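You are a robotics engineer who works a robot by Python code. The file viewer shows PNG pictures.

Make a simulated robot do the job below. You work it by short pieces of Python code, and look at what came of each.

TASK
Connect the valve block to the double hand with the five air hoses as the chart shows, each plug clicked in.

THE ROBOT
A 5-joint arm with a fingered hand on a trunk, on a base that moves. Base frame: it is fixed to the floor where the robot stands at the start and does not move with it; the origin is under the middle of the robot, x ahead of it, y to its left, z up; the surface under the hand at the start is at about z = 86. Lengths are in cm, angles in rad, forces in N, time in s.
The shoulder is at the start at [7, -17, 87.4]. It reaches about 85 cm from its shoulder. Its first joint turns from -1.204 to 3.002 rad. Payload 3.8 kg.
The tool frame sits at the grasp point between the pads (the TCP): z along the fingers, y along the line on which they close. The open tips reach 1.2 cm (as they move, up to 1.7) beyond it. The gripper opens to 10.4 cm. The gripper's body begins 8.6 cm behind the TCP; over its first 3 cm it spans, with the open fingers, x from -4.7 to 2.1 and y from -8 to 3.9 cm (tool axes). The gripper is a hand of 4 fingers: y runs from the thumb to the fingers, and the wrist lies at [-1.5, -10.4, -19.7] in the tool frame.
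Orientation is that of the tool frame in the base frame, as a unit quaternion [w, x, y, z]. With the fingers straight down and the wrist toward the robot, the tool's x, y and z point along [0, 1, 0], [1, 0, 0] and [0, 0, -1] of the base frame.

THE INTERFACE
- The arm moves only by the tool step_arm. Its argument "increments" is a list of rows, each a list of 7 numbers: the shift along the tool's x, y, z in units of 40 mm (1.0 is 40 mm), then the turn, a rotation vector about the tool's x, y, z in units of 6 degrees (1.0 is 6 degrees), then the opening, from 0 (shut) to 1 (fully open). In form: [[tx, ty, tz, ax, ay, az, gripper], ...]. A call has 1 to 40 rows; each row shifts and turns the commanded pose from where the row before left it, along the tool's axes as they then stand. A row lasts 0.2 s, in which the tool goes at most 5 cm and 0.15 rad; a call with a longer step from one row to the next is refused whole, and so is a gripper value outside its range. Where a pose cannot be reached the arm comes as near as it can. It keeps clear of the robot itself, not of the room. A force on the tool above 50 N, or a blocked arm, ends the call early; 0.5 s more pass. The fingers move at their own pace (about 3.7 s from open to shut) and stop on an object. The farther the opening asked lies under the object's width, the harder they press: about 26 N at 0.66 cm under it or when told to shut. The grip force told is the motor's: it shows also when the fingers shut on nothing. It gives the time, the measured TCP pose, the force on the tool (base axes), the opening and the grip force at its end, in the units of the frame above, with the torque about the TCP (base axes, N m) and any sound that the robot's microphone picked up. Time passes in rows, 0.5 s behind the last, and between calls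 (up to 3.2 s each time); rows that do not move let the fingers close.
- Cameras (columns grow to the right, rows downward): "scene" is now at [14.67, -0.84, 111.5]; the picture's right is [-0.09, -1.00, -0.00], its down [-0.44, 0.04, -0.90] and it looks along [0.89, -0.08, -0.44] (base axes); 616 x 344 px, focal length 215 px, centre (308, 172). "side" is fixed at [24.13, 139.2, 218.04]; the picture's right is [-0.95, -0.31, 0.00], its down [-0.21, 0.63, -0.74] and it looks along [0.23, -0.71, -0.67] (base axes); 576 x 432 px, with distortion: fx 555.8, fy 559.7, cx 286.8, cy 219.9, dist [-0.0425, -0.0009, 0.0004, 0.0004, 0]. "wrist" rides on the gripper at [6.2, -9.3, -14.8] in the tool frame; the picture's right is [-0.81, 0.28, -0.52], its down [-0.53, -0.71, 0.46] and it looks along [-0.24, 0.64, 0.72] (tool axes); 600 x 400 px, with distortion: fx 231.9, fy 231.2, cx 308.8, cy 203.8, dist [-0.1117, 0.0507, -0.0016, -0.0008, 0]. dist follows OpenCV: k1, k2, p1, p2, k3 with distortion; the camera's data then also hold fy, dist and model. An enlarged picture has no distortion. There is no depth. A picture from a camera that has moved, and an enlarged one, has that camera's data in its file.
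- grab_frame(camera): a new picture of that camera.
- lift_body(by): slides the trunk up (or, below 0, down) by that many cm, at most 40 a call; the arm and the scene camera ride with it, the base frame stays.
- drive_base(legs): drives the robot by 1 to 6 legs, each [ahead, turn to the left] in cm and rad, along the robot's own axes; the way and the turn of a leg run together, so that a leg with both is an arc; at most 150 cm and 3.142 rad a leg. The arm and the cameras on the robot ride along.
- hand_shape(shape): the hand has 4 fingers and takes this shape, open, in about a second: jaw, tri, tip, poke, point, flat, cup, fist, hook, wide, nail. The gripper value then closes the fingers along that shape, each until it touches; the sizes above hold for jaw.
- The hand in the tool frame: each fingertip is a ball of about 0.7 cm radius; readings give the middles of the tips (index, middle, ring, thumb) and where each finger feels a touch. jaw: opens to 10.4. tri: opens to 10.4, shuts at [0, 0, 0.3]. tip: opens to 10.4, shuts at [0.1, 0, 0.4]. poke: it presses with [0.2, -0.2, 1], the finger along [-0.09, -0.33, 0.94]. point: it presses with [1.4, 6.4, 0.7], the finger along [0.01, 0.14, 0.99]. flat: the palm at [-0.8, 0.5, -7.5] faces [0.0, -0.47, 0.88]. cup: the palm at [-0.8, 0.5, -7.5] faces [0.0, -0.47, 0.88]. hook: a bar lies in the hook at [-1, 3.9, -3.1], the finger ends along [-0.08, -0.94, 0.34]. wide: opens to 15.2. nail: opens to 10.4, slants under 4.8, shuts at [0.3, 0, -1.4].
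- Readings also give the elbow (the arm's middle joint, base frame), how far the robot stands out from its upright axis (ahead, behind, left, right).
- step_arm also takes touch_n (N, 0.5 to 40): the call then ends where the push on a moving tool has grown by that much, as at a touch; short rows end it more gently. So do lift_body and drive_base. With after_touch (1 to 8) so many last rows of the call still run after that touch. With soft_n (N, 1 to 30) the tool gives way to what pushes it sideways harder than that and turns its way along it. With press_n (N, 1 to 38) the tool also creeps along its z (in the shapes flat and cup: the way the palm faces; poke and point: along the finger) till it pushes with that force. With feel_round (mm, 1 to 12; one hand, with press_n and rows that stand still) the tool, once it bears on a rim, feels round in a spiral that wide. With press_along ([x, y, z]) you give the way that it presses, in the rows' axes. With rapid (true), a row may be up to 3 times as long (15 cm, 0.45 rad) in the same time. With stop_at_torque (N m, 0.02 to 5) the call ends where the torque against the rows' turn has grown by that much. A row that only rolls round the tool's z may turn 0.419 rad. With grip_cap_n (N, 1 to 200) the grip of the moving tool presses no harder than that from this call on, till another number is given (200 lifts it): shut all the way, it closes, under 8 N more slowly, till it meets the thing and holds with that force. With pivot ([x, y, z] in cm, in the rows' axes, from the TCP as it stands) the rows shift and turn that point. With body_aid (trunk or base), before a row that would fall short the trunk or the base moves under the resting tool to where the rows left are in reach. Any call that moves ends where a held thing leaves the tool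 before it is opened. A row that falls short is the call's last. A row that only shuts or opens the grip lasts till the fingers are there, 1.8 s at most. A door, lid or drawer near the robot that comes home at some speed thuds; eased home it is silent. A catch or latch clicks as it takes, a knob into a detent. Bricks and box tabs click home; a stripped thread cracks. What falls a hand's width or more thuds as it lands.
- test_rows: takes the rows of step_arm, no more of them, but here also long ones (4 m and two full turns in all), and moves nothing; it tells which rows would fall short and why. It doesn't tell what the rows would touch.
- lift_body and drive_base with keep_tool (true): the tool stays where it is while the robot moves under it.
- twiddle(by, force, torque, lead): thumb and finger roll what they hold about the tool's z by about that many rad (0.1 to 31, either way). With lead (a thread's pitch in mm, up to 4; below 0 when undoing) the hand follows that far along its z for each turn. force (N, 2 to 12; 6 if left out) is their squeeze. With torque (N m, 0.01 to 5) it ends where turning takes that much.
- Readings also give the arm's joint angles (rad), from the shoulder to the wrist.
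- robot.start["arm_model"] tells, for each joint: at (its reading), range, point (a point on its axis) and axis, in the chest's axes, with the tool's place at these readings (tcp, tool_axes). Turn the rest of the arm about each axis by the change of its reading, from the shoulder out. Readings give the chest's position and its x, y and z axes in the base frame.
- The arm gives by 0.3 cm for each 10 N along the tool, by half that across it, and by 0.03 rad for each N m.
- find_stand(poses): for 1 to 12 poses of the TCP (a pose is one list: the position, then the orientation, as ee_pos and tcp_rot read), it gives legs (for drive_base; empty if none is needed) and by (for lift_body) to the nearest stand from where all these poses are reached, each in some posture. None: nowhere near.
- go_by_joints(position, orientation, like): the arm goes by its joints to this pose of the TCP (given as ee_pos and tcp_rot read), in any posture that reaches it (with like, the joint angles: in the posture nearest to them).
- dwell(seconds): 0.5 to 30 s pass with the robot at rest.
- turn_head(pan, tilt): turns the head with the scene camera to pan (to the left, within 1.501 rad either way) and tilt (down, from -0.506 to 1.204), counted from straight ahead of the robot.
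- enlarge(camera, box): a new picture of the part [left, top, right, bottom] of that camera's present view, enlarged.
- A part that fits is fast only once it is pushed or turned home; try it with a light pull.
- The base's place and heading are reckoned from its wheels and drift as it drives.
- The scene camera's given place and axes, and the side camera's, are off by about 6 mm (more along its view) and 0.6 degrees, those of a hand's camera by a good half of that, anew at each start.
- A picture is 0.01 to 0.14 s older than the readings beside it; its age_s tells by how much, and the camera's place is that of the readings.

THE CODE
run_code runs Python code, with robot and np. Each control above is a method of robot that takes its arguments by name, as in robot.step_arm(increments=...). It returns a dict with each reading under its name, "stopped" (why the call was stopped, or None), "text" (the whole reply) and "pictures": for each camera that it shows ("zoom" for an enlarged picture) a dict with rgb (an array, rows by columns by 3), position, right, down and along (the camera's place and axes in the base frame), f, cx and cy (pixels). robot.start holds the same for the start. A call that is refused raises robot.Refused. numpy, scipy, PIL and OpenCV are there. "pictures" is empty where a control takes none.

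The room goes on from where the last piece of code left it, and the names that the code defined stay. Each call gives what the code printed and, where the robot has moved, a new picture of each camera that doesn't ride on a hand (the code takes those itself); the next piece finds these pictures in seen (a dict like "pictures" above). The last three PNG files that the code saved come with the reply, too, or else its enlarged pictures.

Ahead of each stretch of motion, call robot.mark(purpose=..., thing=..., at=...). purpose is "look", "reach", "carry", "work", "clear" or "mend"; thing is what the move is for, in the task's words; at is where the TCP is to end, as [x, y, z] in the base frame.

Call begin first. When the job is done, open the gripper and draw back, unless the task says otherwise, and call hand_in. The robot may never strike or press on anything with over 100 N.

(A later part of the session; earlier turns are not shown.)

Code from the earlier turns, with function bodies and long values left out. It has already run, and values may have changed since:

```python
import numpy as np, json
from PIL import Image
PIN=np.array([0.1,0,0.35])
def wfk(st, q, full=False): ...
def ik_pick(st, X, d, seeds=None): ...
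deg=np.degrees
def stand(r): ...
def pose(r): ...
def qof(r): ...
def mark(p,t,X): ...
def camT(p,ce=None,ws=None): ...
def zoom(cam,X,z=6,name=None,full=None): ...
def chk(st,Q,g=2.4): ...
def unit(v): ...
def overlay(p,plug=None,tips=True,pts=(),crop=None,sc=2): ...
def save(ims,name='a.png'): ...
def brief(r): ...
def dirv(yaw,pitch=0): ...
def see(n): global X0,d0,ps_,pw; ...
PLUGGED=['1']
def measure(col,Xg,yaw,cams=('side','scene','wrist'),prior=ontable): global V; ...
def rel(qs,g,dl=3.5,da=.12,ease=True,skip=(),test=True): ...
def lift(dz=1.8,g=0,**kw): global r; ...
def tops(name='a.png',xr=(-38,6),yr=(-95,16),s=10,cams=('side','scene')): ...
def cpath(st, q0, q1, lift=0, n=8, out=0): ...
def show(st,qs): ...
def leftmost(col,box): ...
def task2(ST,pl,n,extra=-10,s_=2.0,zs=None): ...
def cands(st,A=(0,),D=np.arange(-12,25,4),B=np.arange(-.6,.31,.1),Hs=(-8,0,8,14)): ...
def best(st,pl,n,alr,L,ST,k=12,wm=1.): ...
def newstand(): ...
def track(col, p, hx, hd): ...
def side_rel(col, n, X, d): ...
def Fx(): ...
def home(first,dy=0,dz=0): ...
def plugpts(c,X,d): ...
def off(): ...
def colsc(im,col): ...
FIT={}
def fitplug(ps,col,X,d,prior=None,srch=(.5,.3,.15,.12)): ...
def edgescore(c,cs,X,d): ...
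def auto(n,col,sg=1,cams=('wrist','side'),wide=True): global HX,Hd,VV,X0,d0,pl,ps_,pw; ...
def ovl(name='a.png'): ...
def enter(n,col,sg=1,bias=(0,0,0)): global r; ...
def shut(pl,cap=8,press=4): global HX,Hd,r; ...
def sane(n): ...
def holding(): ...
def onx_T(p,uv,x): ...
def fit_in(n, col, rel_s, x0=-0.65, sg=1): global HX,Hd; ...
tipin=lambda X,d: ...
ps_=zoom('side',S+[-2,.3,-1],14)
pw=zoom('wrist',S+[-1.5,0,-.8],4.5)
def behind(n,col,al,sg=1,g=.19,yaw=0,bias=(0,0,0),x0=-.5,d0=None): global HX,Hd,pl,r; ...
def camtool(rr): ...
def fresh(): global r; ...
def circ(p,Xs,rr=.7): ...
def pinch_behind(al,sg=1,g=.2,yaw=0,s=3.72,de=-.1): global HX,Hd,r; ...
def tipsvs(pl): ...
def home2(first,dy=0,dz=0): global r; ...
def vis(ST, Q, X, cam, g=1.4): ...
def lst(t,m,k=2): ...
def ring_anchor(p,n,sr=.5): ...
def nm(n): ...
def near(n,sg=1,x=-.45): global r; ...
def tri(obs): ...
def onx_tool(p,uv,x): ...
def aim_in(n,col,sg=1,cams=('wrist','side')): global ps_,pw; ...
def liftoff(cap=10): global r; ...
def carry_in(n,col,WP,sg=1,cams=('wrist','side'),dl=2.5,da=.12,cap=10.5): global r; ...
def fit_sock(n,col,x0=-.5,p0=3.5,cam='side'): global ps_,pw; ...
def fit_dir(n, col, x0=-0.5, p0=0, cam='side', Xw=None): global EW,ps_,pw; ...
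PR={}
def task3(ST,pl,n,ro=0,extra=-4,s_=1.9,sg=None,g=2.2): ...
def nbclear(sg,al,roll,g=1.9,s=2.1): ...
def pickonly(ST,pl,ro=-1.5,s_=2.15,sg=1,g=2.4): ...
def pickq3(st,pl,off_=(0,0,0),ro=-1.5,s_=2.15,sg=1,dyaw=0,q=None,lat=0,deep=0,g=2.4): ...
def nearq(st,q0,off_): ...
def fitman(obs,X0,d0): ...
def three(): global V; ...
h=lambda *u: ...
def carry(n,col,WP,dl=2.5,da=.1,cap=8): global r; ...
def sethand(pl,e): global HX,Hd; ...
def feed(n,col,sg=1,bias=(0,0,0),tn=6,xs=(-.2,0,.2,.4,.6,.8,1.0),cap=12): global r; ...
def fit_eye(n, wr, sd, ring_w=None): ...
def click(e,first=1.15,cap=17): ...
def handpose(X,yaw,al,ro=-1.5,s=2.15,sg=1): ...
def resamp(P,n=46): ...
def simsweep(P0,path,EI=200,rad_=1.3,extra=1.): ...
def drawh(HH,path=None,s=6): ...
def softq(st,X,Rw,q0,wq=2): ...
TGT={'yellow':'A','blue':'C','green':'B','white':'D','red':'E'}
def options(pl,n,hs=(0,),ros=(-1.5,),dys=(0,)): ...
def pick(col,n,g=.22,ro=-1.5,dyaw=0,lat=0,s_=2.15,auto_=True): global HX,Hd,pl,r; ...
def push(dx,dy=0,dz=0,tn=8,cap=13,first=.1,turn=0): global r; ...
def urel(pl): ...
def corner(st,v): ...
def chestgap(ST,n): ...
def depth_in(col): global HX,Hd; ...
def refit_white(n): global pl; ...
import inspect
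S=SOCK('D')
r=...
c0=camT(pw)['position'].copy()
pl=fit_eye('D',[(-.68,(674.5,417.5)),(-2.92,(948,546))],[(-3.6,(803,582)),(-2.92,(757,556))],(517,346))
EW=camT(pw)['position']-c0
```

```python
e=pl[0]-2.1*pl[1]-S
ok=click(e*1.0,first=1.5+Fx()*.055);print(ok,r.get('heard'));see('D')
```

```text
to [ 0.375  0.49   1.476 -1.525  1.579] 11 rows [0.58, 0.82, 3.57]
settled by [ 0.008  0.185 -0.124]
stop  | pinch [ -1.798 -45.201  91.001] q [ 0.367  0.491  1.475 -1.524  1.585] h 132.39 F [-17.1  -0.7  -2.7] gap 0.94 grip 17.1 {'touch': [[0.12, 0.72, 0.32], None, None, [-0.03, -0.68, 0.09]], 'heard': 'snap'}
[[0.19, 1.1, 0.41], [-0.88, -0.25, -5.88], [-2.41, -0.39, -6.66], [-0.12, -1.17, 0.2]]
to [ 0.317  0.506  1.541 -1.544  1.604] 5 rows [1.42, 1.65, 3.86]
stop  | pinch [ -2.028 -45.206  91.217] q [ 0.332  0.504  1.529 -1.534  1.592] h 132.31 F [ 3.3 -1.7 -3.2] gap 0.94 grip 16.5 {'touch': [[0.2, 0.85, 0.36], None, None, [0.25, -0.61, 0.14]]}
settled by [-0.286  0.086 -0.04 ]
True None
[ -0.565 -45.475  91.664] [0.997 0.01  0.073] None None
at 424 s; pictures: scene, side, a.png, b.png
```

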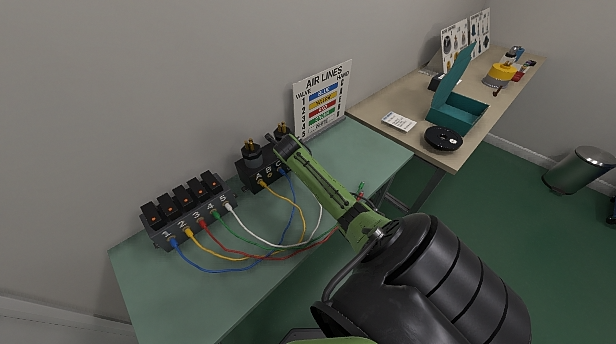

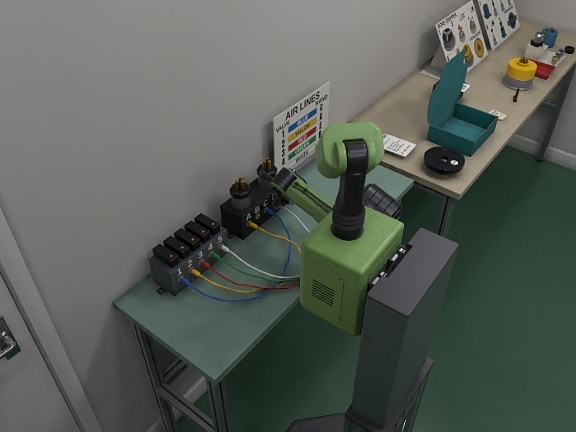

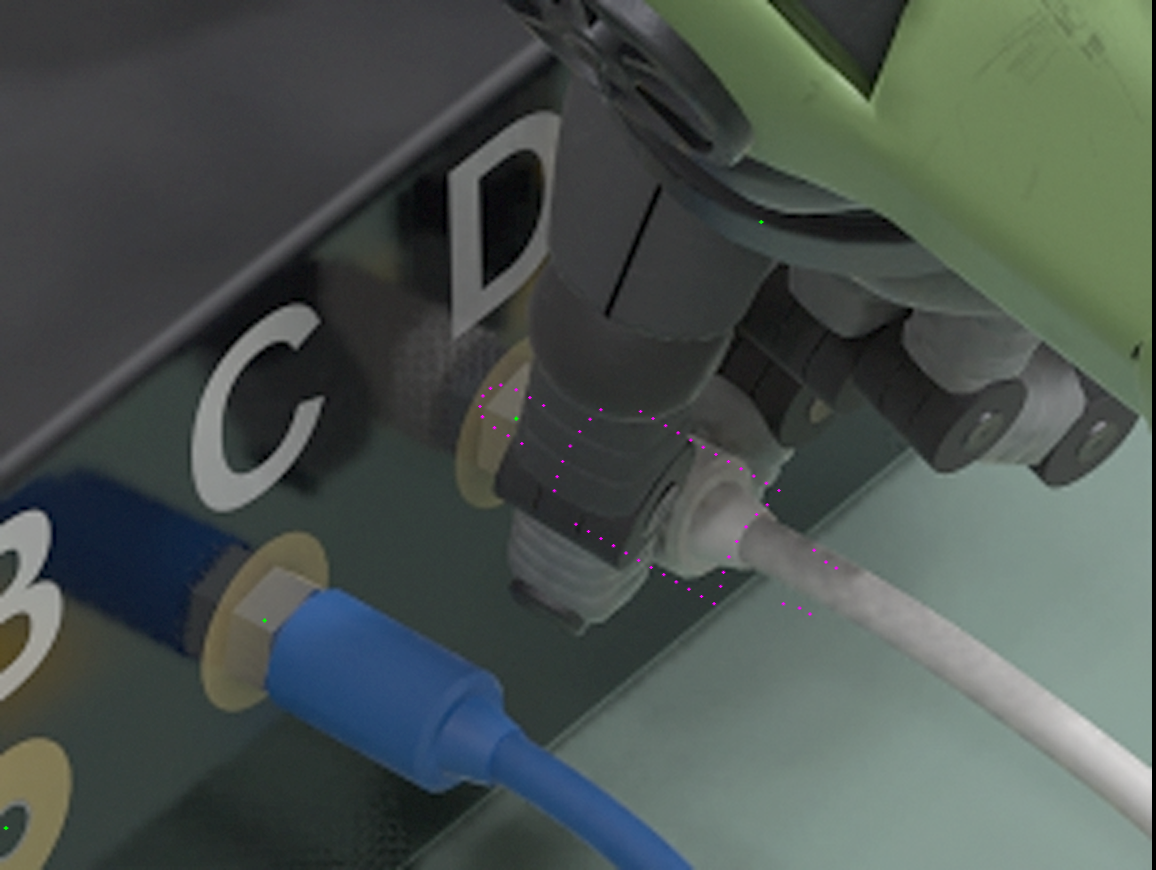

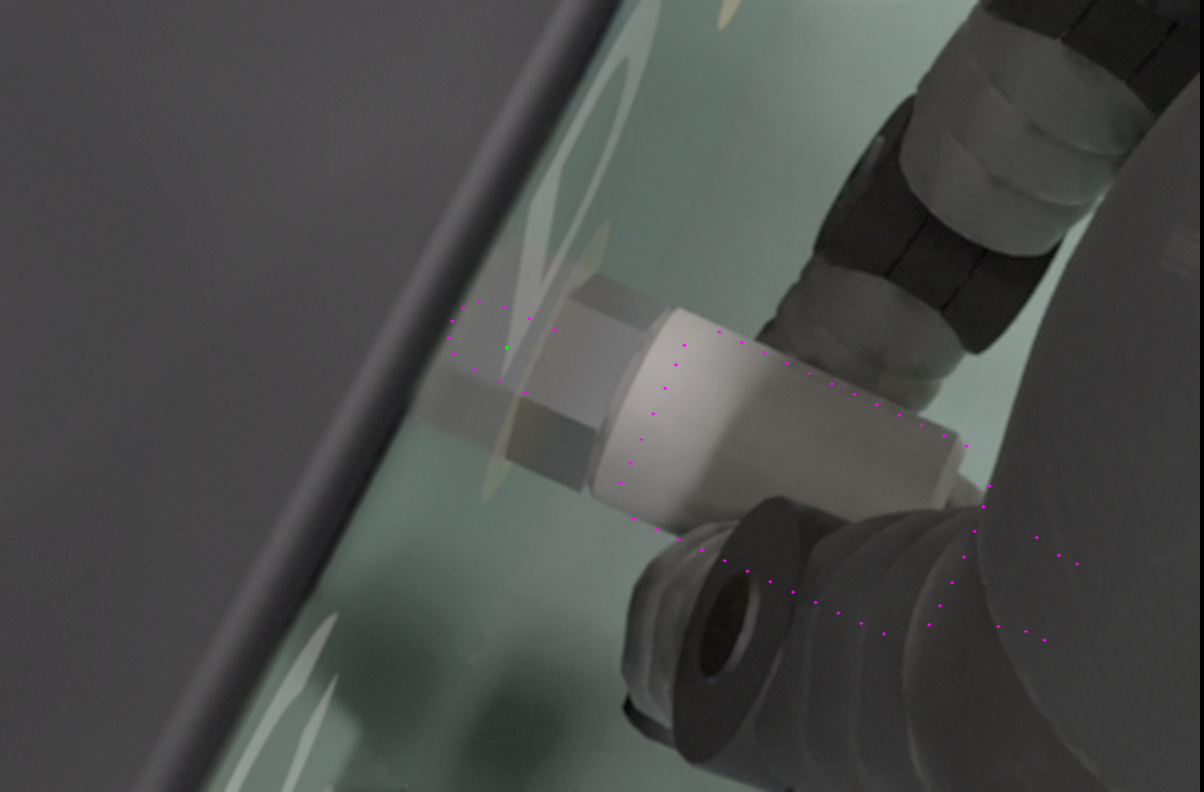

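```python
PLUGGED.append('D')
print(PR,TGT)
```

```text
{'blue': (array([-22.137, -45.694,  86.781]), array([ 0.045, -0.999, -0.001])), 'yellow': (array([-16.987, -56.828,  86.78 ]), array([ 0.55 , -0.835, -0.   ])), 'white': (array([-17.639, -67.325,  86.78 ]), array([ 0.361, -0.932,  0.   ])), 'green': (array([-21.087, -64.155,  86.78 ]), array([ 0.333, -0.943, -0.   ])), 'red': (array([-24.209, -59.336,  86.78 ]), array([ 0.278, -0.961,  0.   ]))} {'yellow': 'A', 'blue': 'C', 'green': 'B', 'white': 'D', 'red': 'E'}
at 424 s; pictures: none, as the robot has not moved
```

```python
tops('t.png',xr=(-36,4),yr=(-80,5),s=13)
for col,X,yw in(('green',(-21.8,-63.9),-70),('red',(-24.5,-59.3),-74)):
    try:
        p_=measure(col,X,yw,cams=('scene',));print(FIT['n']);Image.open('a.png').save(col+'.png')
    except Exception as e:print(e)
```

```text
plug [-21.8  -63.9   86.78] yaw -70.0 pitch 0.0 inliers [0] of [0]
[0]
plug [-24.5  -59.3   86.78] yaw -74.0 pitch 0.0 inliers [0] of [0]
[0]
at 424 s; pictures: green.png, a.png, red.png
```

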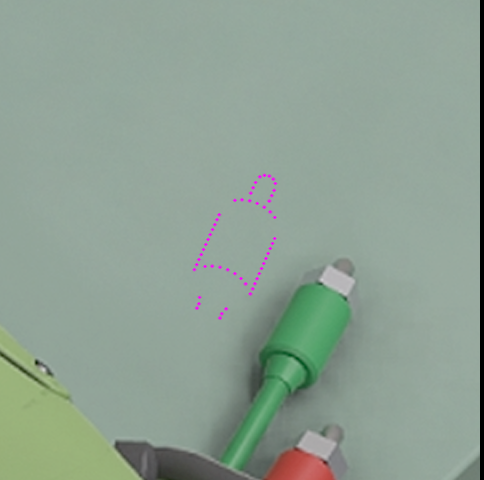

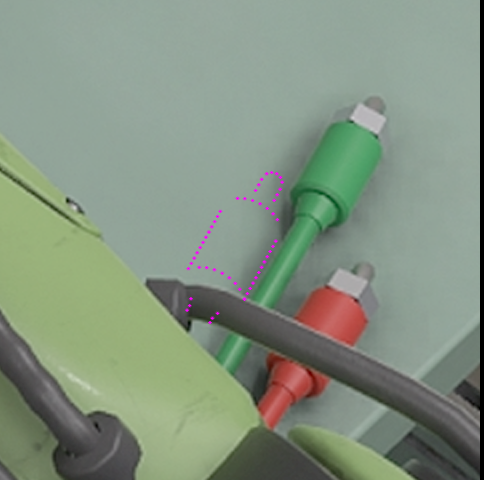

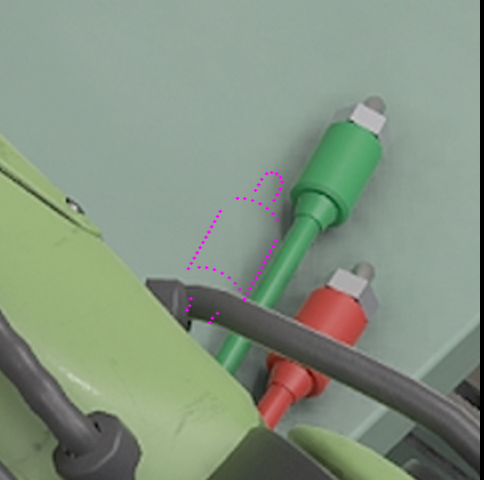

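View /tmp/t.png

```text
The path /tmp/t.png does not exist. Please provide a valid path.
```

```python
tops('t.png',xr=(-36,4),yr=(-80,5),s=13)
```

```text
at 424 s; pictures: t.png
```

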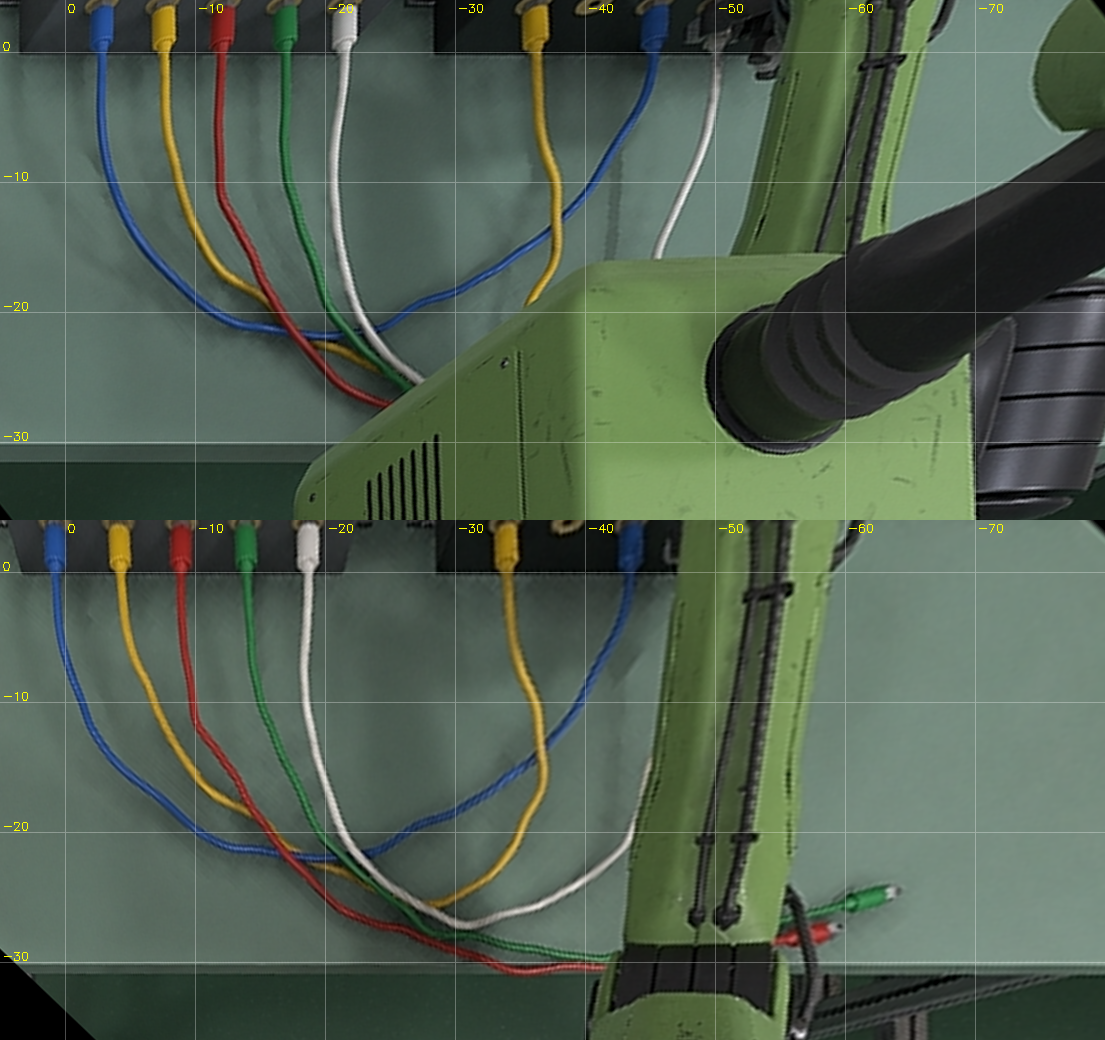

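```python
PR['green']=measure('green',(-24.5,-63.4),-78,cams=('scene',));print(FIT['n']);i1=np.array(Image.open('a.png'))
PR['red']=measure('red',(-27.2,-59),-76,cams=('scene',));print(FIT['n']);i2=np.array(Image.open('a.png'))
Image.fromarray(np.hstack([i1,i2])).save('a.png')
p=zoom('scene',np.array([-26,-28,86.5]),4);Image.fromarray(p['rgb']).resize((1232,688),Image.LANCZOS).save('b.png')
options(PR['green'],'B',hs=(0,3,6,9,12,15))
options(PR['red'],'E',hs=(6,9,12,15))
```

```text
plug [-24.781 -63.043  86.78 ] yaw -75.0 pitch 0.0 inliers [36] of [37]
[36]
plug [-27.649 -58.669  86.78 ] yaw -79.6 pitch 0.0 inliers [24] of [24]
[24]
0 -1.5 0 [False] al [33.7] roll [18.9] [[ 0.05  0.71  1.43 -1.96  2.91]] [[ 0.21  0.39  1.75 -1.49  1.9 ]] {'A': 1.3, 'C': 0.18}
3 -1.5 0 [False] al [30.7] roll [19.3] [[ 0.08  0.67  1.32 -1.88  2.88]] [[ 0.22  0.37  1.65 -1.45  1.86]] {'A': 1.33, 'C': 0.14}
6 -1.5 0 [ True] al [27.7] roll [19.8] [[ 0.12  0.64  1.19 -1.79  2.84]] [[ 0.23  0.35  1.55 -1.4   1.82]] {'A': 1.37, 'C': 0.1}
9 -1.5 0 [ True] al [24.3] roll [20.3] [[ 0.17  0.61  1.04 -1.7   2.8 ]] [[ 0.26  0.33  1.43 -1.35  1.78]] {'A': 1.38, 'C': 0.06}
12 -1.5 0 [ True] al [20.4] roll [20.8] [[ 0.26  0.58  0.83 -1.58  2.74]] [[ 0.31  0.31  1.28 -1.3   1.73]] {'A': 1.39, 'C': 0.03}
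15 -1.5 0 [False] al [15.5] roll [20.6] [[ 0.44  0.57  0.55 -1.4   2.61]] [[ 0.36  0.29  1.12 -1.22  1.62]] {'A': 1.4, 'C': 0.07}
6 -1.5 0 [False] al [29.4] roll [8.] [[ 0.02  0.6   1.37 -1.93  2.99]] [[ 0.24  0.55  1.35 -1.16  1.79]] {'D': 0.92}
9 -1.5 0 [ True] al [26.9] roll [9.3] [[ 0.05  0.57  1.24 -1.84  2.96]] [[ 0.27  0.52  1.22 -1.11  1.75]] {'D': 0.98}
12 -1.5 0 [ True] al [24.1] roll [10.6] [[ 0.1   0.54  1.09 -1.74  2.93]] [[ 0.33  0.49  1.07 -1.04  1.7 ]] {'D': 1.04}
15 -1.5 0 [ True] al [21.1] roll [12.1] [[ 0.17  0.51  0.91 -1.62  2.89]] [[ 0.41  0.46  0.88 -0.96  1.65]] {'D': 1.11}
at 424 s; pictures: a.png, b.png
```

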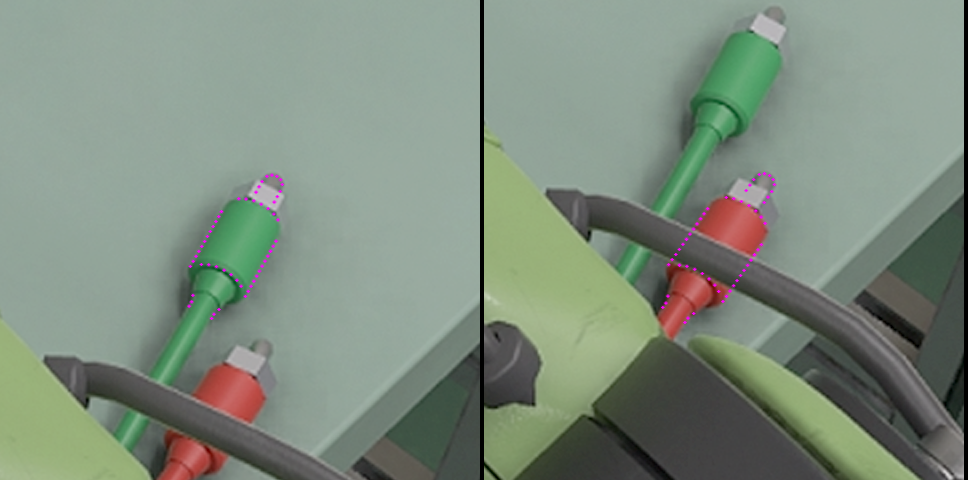

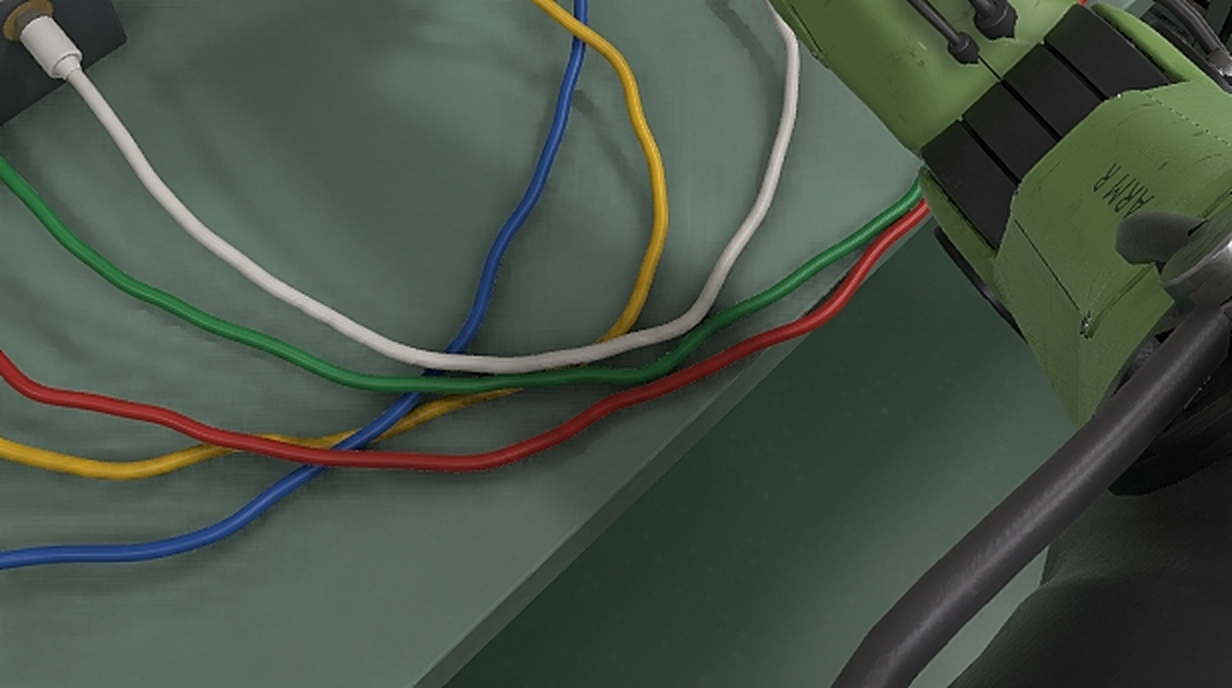

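```python
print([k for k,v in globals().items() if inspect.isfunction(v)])
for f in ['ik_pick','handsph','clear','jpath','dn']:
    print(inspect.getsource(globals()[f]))
st=stand(r)
def side_pt(p,s_,off):
    n_=np.cross(p[1],[0,0,1.]);return p[0]-s_*p[1]+off*n_
Th=side_pt(PR['red'],1.9,2.1);Ix=side_pt(PR['green'],1.7,2.0);print(Th,Ix,np.linalg.norm(Ix-Th),'tip gap',np.linalg.norm(Ix-PR['red'][0]-PR['red'][1]))
dS=unit(Ix-Th);M=(Ix+Th)/2;M[2]=87.15
for dh in(0,3,5,8):
    s2=st+[0,0,0,dh]
    for dx in(0,5.6):
        q,c=ik_pick(s2,M+np.array([1,.2,0])*dx,dS,[qof(r)]);R=wfk(s2,q)[1];print(dh,dx,q,round(c,3),R[:,2],chk(s2,[q],4))
options((np.array([-19.7,-62,86.78]),dirv(-66)),'B',hs=(0,3,5,7,9))
options((np.array([-22.7,-57.8,86.78]),dirv(-69)),'E',hs=(5,7,9,12,15))
```

```text
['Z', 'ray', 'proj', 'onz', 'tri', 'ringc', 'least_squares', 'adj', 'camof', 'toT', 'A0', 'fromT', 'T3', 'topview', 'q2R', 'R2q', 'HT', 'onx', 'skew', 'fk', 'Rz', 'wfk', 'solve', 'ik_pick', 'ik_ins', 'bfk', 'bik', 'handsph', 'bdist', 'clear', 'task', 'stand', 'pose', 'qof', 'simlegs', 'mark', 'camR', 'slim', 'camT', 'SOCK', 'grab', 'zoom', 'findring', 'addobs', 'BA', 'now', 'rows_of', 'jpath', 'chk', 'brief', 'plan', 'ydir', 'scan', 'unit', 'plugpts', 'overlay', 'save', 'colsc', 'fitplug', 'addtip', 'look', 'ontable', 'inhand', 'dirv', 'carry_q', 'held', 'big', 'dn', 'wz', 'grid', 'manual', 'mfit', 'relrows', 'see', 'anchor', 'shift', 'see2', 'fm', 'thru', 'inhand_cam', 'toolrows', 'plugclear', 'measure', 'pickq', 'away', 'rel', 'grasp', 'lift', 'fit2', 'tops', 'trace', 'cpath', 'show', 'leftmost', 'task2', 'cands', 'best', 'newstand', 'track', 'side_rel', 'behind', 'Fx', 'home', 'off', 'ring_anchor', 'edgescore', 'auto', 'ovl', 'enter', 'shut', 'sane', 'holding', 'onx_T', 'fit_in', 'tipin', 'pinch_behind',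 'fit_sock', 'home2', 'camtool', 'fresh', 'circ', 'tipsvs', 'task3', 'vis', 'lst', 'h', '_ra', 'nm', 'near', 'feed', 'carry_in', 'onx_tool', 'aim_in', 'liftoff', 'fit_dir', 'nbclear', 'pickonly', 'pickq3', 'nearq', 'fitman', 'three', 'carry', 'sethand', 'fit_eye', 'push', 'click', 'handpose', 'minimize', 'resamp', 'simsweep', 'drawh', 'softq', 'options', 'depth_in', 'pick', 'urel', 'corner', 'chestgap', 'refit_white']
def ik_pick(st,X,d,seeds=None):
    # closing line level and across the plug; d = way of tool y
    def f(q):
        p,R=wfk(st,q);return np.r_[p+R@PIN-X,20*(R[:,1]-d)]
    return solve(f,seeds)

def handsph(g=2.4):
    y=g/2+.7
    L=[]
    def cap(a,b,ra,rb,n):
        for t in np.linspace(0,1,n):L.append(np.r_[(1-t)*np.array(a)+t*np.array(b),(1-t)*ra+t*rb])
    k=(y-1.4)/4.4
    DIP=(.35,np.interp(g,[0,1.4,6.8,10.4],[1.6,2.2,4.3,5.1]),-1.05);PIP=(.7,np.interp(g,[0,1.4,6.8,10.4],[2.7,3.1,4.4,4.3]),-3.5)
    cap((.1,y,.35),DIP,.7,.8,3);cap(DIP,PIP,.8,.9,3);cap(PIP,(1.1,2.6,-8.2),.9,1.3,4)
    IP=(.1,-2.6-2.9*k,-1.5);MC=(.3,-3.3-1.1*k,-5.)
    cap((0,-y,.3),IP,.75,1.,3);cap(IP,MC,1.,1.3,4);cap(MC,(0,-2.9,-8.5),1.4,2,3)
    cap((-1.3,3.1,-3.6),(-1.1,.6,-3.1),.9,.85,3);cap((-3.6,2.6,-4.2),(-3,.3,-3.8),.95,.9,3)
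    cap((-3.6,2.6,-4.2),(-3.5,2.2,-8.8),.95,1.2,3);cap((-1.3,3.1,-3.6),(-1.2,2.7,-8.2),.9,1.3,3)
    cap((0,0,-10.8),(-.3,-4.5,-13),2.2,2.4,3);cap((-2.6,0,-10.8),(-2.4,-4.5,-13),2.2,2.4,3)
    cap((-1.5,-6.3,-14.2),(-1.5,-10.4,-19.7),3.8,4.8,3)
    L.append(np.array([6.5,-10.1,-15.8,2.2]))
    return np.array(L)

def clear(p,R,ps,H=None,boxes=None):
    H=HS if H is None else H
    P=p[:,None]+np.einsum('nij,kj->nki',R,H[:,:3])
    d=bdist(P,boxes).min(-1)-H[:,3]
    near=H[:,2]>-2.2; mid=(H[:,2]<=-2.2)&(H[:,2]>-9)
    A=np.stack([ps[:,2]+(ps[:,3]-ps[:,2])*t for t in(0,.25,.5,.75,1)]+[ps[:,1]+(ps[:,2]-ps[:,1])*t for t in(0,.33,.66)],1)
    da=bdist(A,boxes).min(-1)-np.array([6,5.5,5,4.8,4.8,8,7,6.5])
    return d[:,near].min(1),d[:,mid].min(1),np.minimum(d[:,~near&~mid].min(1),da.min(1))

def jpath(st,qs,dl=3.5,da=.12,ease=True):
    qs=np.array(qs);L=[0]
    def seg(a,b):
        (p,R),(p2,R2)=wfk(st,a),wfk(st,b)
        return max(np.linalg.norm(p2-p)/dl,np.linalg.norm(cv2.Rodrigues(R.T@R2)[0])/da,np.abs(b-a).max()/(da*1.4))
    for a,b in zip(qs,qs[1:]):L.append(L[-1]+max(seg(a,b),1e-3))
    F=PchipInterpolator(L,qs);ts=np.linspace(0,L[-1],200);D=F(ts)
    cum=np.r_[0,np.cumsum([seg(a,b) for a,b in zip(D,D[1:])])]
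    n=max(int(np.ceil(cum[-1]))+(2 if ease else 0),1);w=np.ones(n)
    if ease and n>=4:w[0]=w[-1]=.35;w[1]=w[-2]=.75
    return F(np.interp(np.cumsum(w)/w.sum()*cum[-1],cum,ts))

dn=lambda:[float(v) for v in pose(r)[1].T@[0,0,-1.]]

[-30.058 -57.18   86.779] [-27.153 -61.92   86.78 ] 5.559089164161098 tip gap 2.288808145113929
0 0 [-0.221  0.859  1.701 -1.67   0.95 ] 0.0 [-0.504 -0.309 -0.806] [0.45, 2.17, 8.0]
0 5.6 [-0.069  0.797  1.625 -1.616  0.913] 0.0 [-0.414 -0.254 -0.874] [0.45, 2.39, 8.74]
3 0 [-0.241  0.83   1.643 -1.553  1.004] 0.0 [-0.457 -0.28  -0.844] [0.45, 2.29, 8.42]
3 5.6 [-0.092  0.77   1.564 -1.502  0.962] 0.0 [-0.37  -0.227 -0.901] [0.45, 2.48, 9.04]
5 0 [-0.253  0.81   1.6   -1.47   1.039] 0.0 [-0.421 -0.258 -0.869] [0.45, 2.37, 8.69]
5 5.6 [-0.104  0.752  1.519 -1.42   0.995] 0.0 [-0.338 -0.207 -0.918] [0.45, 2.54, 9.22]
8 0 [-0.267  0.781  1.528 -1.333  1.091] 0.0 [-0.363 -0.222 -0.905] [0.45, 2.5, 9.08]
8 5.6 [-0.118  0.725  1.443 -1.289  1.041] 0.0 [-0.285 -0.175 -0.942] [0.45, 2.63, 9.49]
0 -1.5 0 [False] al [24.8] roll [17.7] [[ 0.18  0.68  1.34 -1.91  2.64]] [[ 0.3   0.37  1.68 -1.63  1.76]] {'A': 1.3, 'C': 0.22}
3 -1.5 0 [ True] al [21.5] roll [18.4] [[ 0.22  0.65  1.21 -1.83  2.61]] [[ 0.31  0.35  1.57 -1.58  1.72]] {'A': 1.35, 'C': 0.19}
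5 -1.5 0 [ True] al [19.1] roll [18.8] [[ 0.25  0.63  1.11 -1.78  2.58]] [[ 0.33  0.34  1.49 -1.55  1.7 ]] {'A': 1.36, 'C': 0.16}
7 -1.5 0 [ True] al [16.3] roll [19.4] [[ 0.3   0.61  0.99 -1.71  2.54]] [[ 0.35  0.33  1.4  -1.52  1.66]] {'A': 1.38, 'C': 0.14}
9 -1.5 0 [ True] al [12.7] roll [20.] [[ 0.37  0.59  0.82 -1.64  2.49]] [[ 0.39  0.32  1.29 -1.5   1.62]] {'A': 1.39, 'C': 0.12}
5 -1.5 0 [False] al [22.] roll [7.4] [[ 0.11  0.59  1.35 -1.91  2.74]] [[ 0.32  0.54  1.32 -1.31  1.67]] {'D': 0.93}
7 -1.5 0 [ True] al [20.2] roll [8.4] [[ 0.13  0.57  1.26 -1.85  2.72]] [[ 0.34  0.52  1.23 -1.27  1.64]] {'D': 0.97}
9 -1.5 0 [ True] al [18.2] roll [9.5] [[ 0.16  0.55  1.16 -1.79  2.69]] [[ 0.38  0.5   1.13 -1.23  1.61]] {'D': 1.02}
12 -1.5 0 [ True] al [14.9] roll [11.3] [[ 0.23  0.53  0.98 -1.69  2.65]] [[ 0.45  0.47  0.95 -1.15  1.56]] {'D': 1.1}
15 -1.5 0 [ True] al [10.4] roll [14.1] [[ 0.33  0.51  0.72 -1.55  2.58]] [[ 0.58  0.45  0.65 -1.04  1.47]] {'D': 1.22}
at 424 s; pictures: none, as the robot has not moved
```

```python
mark('clear','white air hose plug in port D',pose(r)[0]+[0,0,6])
r=robot.step_arm(increments=[[0]*6+[.22]]);brief(r)
r=robot.lift_body(by=6);fresh();brief(r);st=stand(r);print(st)
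qh,c=ik_pick(st,M+[0,0,2.6],dS,[qof(r)]);print(qh,c)
rows=rel(cpath(st,qof(r),qh,2.5,6,0),.4)
mark('mend','red and green air hose plugs at the table edge',wfk(st,qh)[0])
r=robot.step_arm(increments=rows);fresh();brief(r);print(r['fingertips'])
ims=[]
for col in('green','red'):
    p_=PR[col];PR[col]=measure(col,p_[0],deg(np.arctan2(p_[1][1],p_[1][0])),cams=('wrist',));ims.append(np.array(Image.open('a.png')))
Image.fromarray(np.hstack(ims)).save('a.png')
Image.fromarray(zoom('wrist',M,2)['rgb']).save('b.png')
```

```text
stop  | pinch [ -2.226 -45.128  91.337] q [ 0.335  0.504  1.527 -1.534  1.59 ] h 132.31 F [-0.3  0.2  0.3] gap 2.3 grip 0.1 {'mean force': [0.96, -0.27, -0.82]}
settled by [0.039 0.165 0.017]
stop  | pinch [ -2.258 -44.977  97.183] q [ 0.333  0.501  1.53  -1.533  1.592] h 138.4 F [-0.2  1.  -0.2] gap 2.32 grip 0.1 {}
[-59.383  -4.084   0.031 138.4  ]
[-0.241  0.824  1.632 -1.532  1.011] 2.5604551231505143e-27
12 rows; clear [2.31, 3.61, 6.79] {} every row is in reach
settled by [-0.011  0.156 -0.142]
stop  | pinch [-28.674 -59.558  89.968] q [-0.245  0.829  1.64  -1.54   1.018] h 138.4 F [-0.2  0.  -0.5] gap 3.94 grip 0.1 {}
[[0.0, 2.77, 0.39], [-0.93, -0.37, -4.68], [-2.51, -0.71, -5.57], [0.03, -2.71, 0.27]]
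plug [-24.802 -62.894  86.78 ] yaw -74.6 pitch -0.0 inliers [34] of [37]
plug [-27.706 -58.507  86.781] yaw -79.1 pitch -0.0 inliers [31] of [37]
at 431 s; pictures: scene, side, a.png, b.png
```

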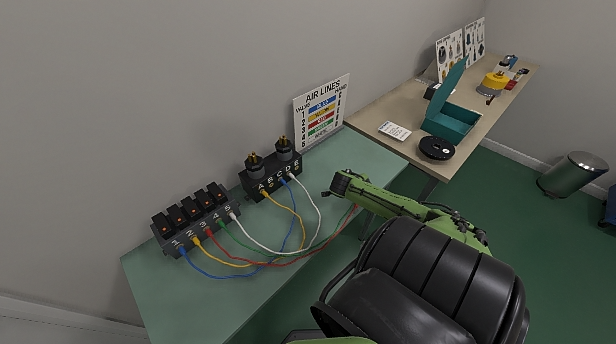

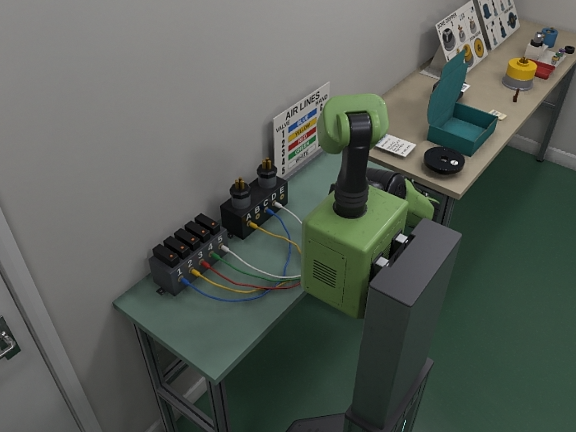

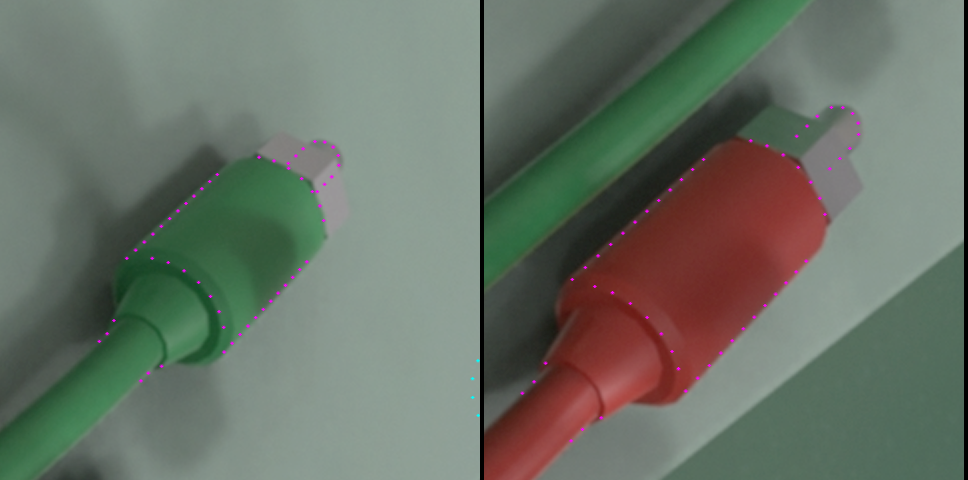

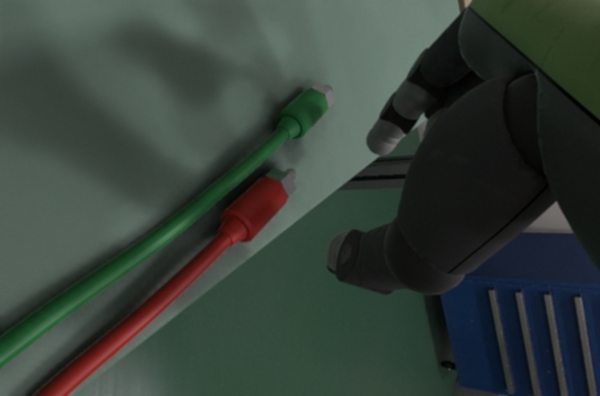

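```python
st=stand(r);dy_=lambda yw:np.cross(dirv(yw),[0,0,1.])
Ix=side_pt(PR['red'],1.8,2.0);d1=dy_(-62);M1=Ix-2.77*d1;M1[2]=87.08
P0=pose(r)[0]+pose(r)[1]@PIN;q=qof(r);qs=[]
for t in(.25,.5,.75,1):
    q,c=ik_pick(st,P0+(M1+[0,0,1.9]-P0)*t,dy_(31+(-62-31)*t),[q]);qs.append(q);assert c<.02,(c,q)
rows=rel(qs,.4,da=.14)
mark('mend','red air hose plug away from the table edge',M1+[5,.8,0])
r=robot.step_arm(increments=rows);fresh();brief(r)
p_=PR['red'];PR['red']=measure('red',p_[0],deg(np.arctan2(p_[1][1],p_[1][0])),cams=('wrist',))
Ix=side_pt(PR['red'],1.8,2.0);M2=Ix-2.77*d1;M2[2]=87.08;print(M1,M2,FIT['n'])
if FIT['n'][0]>17 and np.linalg.norm(M2-M1)<.5:M1=M2
q=qof(r);qs=[]
for v in([0,0,.25],[.25,.04,0],[2.5,.3,0],[5.0,.75,0]):
    q,c=ik_pick(st,M1+v,d1,[q]);qs.append(q);assert c<.02,(c,q)
r=robot.step_arm(increments=rel(qs,.4,dl=.5,ease=False),touch_n=4);fresh();brief(r)
Image.fromarray(zoom('wrist',M1+[4,-2,0],2)['rgb']).resize((1200,800),Image.LANCZOS).save('b.png')
```

```text
Traceback (most recent call last):
  File "code219", line 5, in <module>
    q,c=ik_pick(st,P0+(M1+[0,0,1.9]-P0)*t,dy_(31+(-62-31)*t),[q]);qs.append(q);assert c<.02,(c,q)
                                                                                      ^^^^^
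AssertionError: (np.float64(2.660991183973348), array([ 0.706,  0.647,  0.3  , -1.889,  1.823]))
at 431 s; pictures: none, as the robot has not moved
```

```python
q1,c=ik_pick(st,M1+[0,0,1.9],d1,[np.array([.15,.6,1.2,-1.85,2.65])]);print(q1,c,wfk(st,q1)[1][:,2])
qs=cpath(st,qof(r),q1,1.2,6,0);rows=rel(qs,.4,da=.14)
q=q1
for v in([0,0,.25],[.25,.04,0],[2.5,.3,0],[5.0,.75,0]):
    q,c=ik_pick(st,M1+v,d1,[q]);print(q,c)
```

```text
[-0.107  0.651  1.593 -1.905  2.765] 9.411474929924718e-23 [ 0.204 -0.383 -0.901]
16 rows; clear [2.23, 4.47, 9.69] {} every row is in reach
[-0.087  0.631  1.528 -1.865  2.742] 1.891850255493945e-25
[-0.074  0.626  1.509 -1.861  2.73 ] 3.74245785068234e-21
[ 0.025  0.605  1.421 -1.874  2.65 ] 3.244884876633008e-28
[ 0.146  0.581  1.301 -1.887  2.556] 2.29763273517966e-24
at 431 s; pictures: scene, side
```

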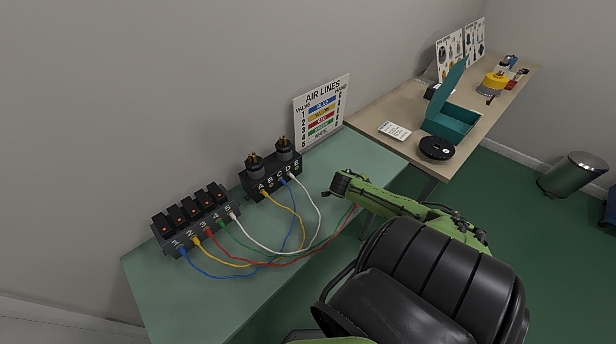

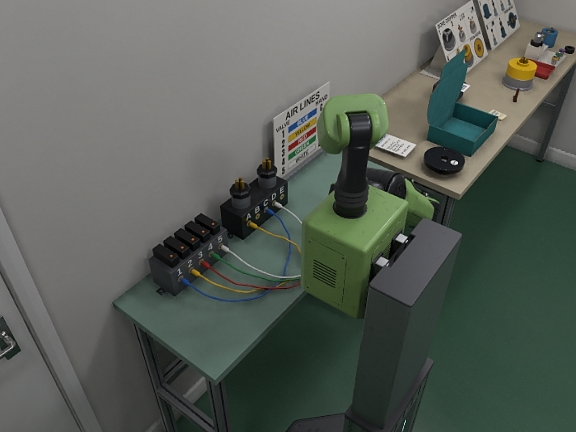

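```python
mark('mend','red air hose plug away from the table edge',M1+[5,.8,0])
r=robot.step_arm(increments=rows);fresh();brief(r)
p_=PR['red'];PR['red']=measure('red',p_[0],deg(np.arctan2(p_[1][1],p_[1][0])),cams=('wrist',))
Ix=side_pt(PR['red'],1.8,2.0);M2=Ix-2.77*d1;M2[2]=87.08;print(M1,M2,FIT['n'])
assert FIT['n'][0]>15 and np.linalg.norm(M2-M1)<.6
M1=M2
q=qof(r);qs=[]
for v in([0,0,.25],[.25,.04,0],[2.5,.3,0],[5.0,.75,0]):
    q,c=ik_pick(st,M1+v,d1,[q]);qs.append(q);assert c<.02,(c,q)
r=robot.step_arm(increments=rel(qs,.4,dl=.5,ease=False),touch_n=4);fresh();brief(r)
Image.fromarray(zoom('wrist',M1+[4,-2,0],2)['rgb']).resize((1200,800),Image.LANCZOS).save('b.png')
```

```text
settled by [ 0.2    0.005 -0.101]
stop  | pinch [-27.596 -55.723  88.697] q [-0.101  0.651  1.584 -1.897  2.765] h 138.4 F [-0.8  1.   0.2] gap 3.94 grip 0.0 {}
plug [-27.93  -58.292  86.779] yaw -79.6 pitch 0.0 inliers [35] of [36]
[-27.565 -55.819  87.08 ] [-27.778 -55.583  87.08 ] [35]
14 rows; clear [0.21, 2.67, 8.02] {} every row is in reach
settled by [-0.129 -0.029 -0.213]
stop stopped in row 7: the force on the tool changed by as much as was asked; the commanded pose now lies on the row's line, as far along as the tool got | pinch [-27.563 -55.419  86.942] q [-0.077  0.622  1.511 -1.869  2.718] h 138.37 F [0.5 0.7 2.7] gap 3.91 grip 0.2 {'touch': [None, None, None, [-0.45, -3.17, 1.24]]}
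at 436 s; pictures: scene, side, a.png, b.png
```

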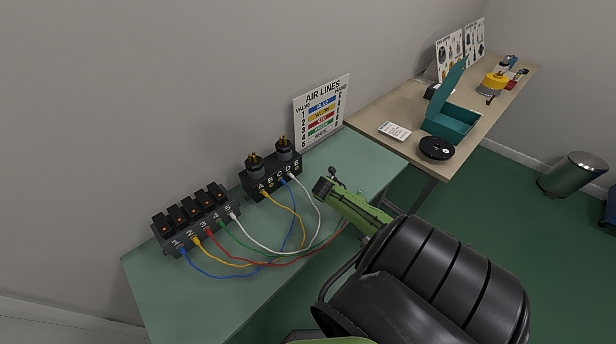

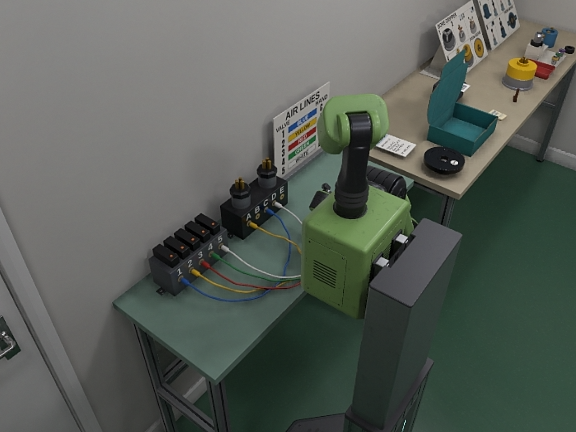

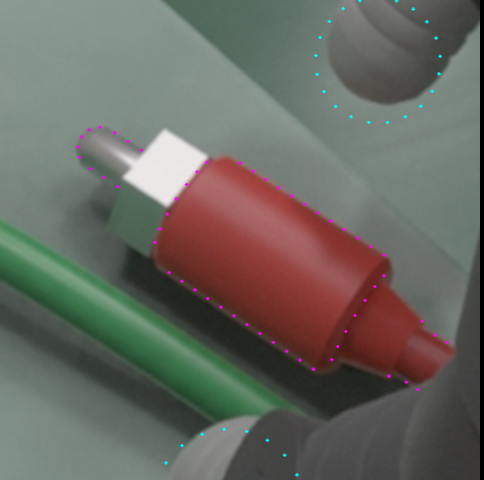

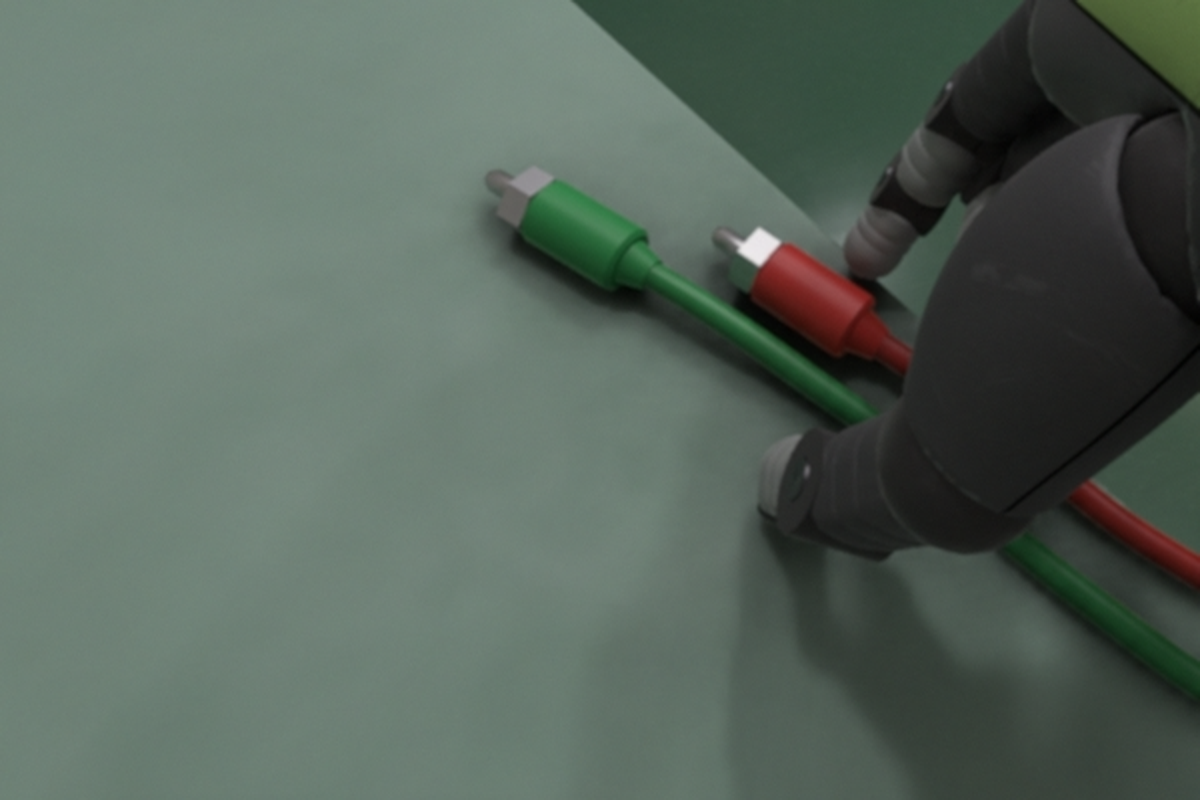

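```python
d2=unit(d1+[0,0,-.06]);M0=pose(r)[0]+pose(r)[1]@PIN
q=qof(r);qs=[];off0=(lambda p,R:p+R@PIN)(*wfk(st,q))-M0;print(off0)
for v in([.15,0,.33],[2.4,.25,.33],[4.9,.6,.33]):
    q,c=ik_pick(st,M0+off0+v,d2,[q]);qs.append(q);assert c<.02,(c,q)
r=robot.step_arm(increments=rel(qs,.4,dl=.5,ease=False),touch_n=5);fresh();brief(r)
Image.fromarray(zoom('wrist',M1+[4,-2,0],2)['rgb']).resize((1200,800),Image.LANCZOS).save('b.png')
tops('t.png',xr=(-36,-6),yr=(-72,-20),s=18,cams=('wrist','scene'))
```

```text
[-0.076 -0.124 -0.013]
11 rows; clear [0.36, 2.57, 7.79] {} every row is in reach
settled by [0.003 0.051 0.062]
stop  | pinch [-22.578 -54.765  87.363] q [ 0.064  0.59   1.42  -1.854  2.67 ] h 138.31 F [ 0.3 -0.6 -0.1] gap 3.93 grip 0.2 {}
at 440 s; pictures: scene, side, b.png, t.png
```

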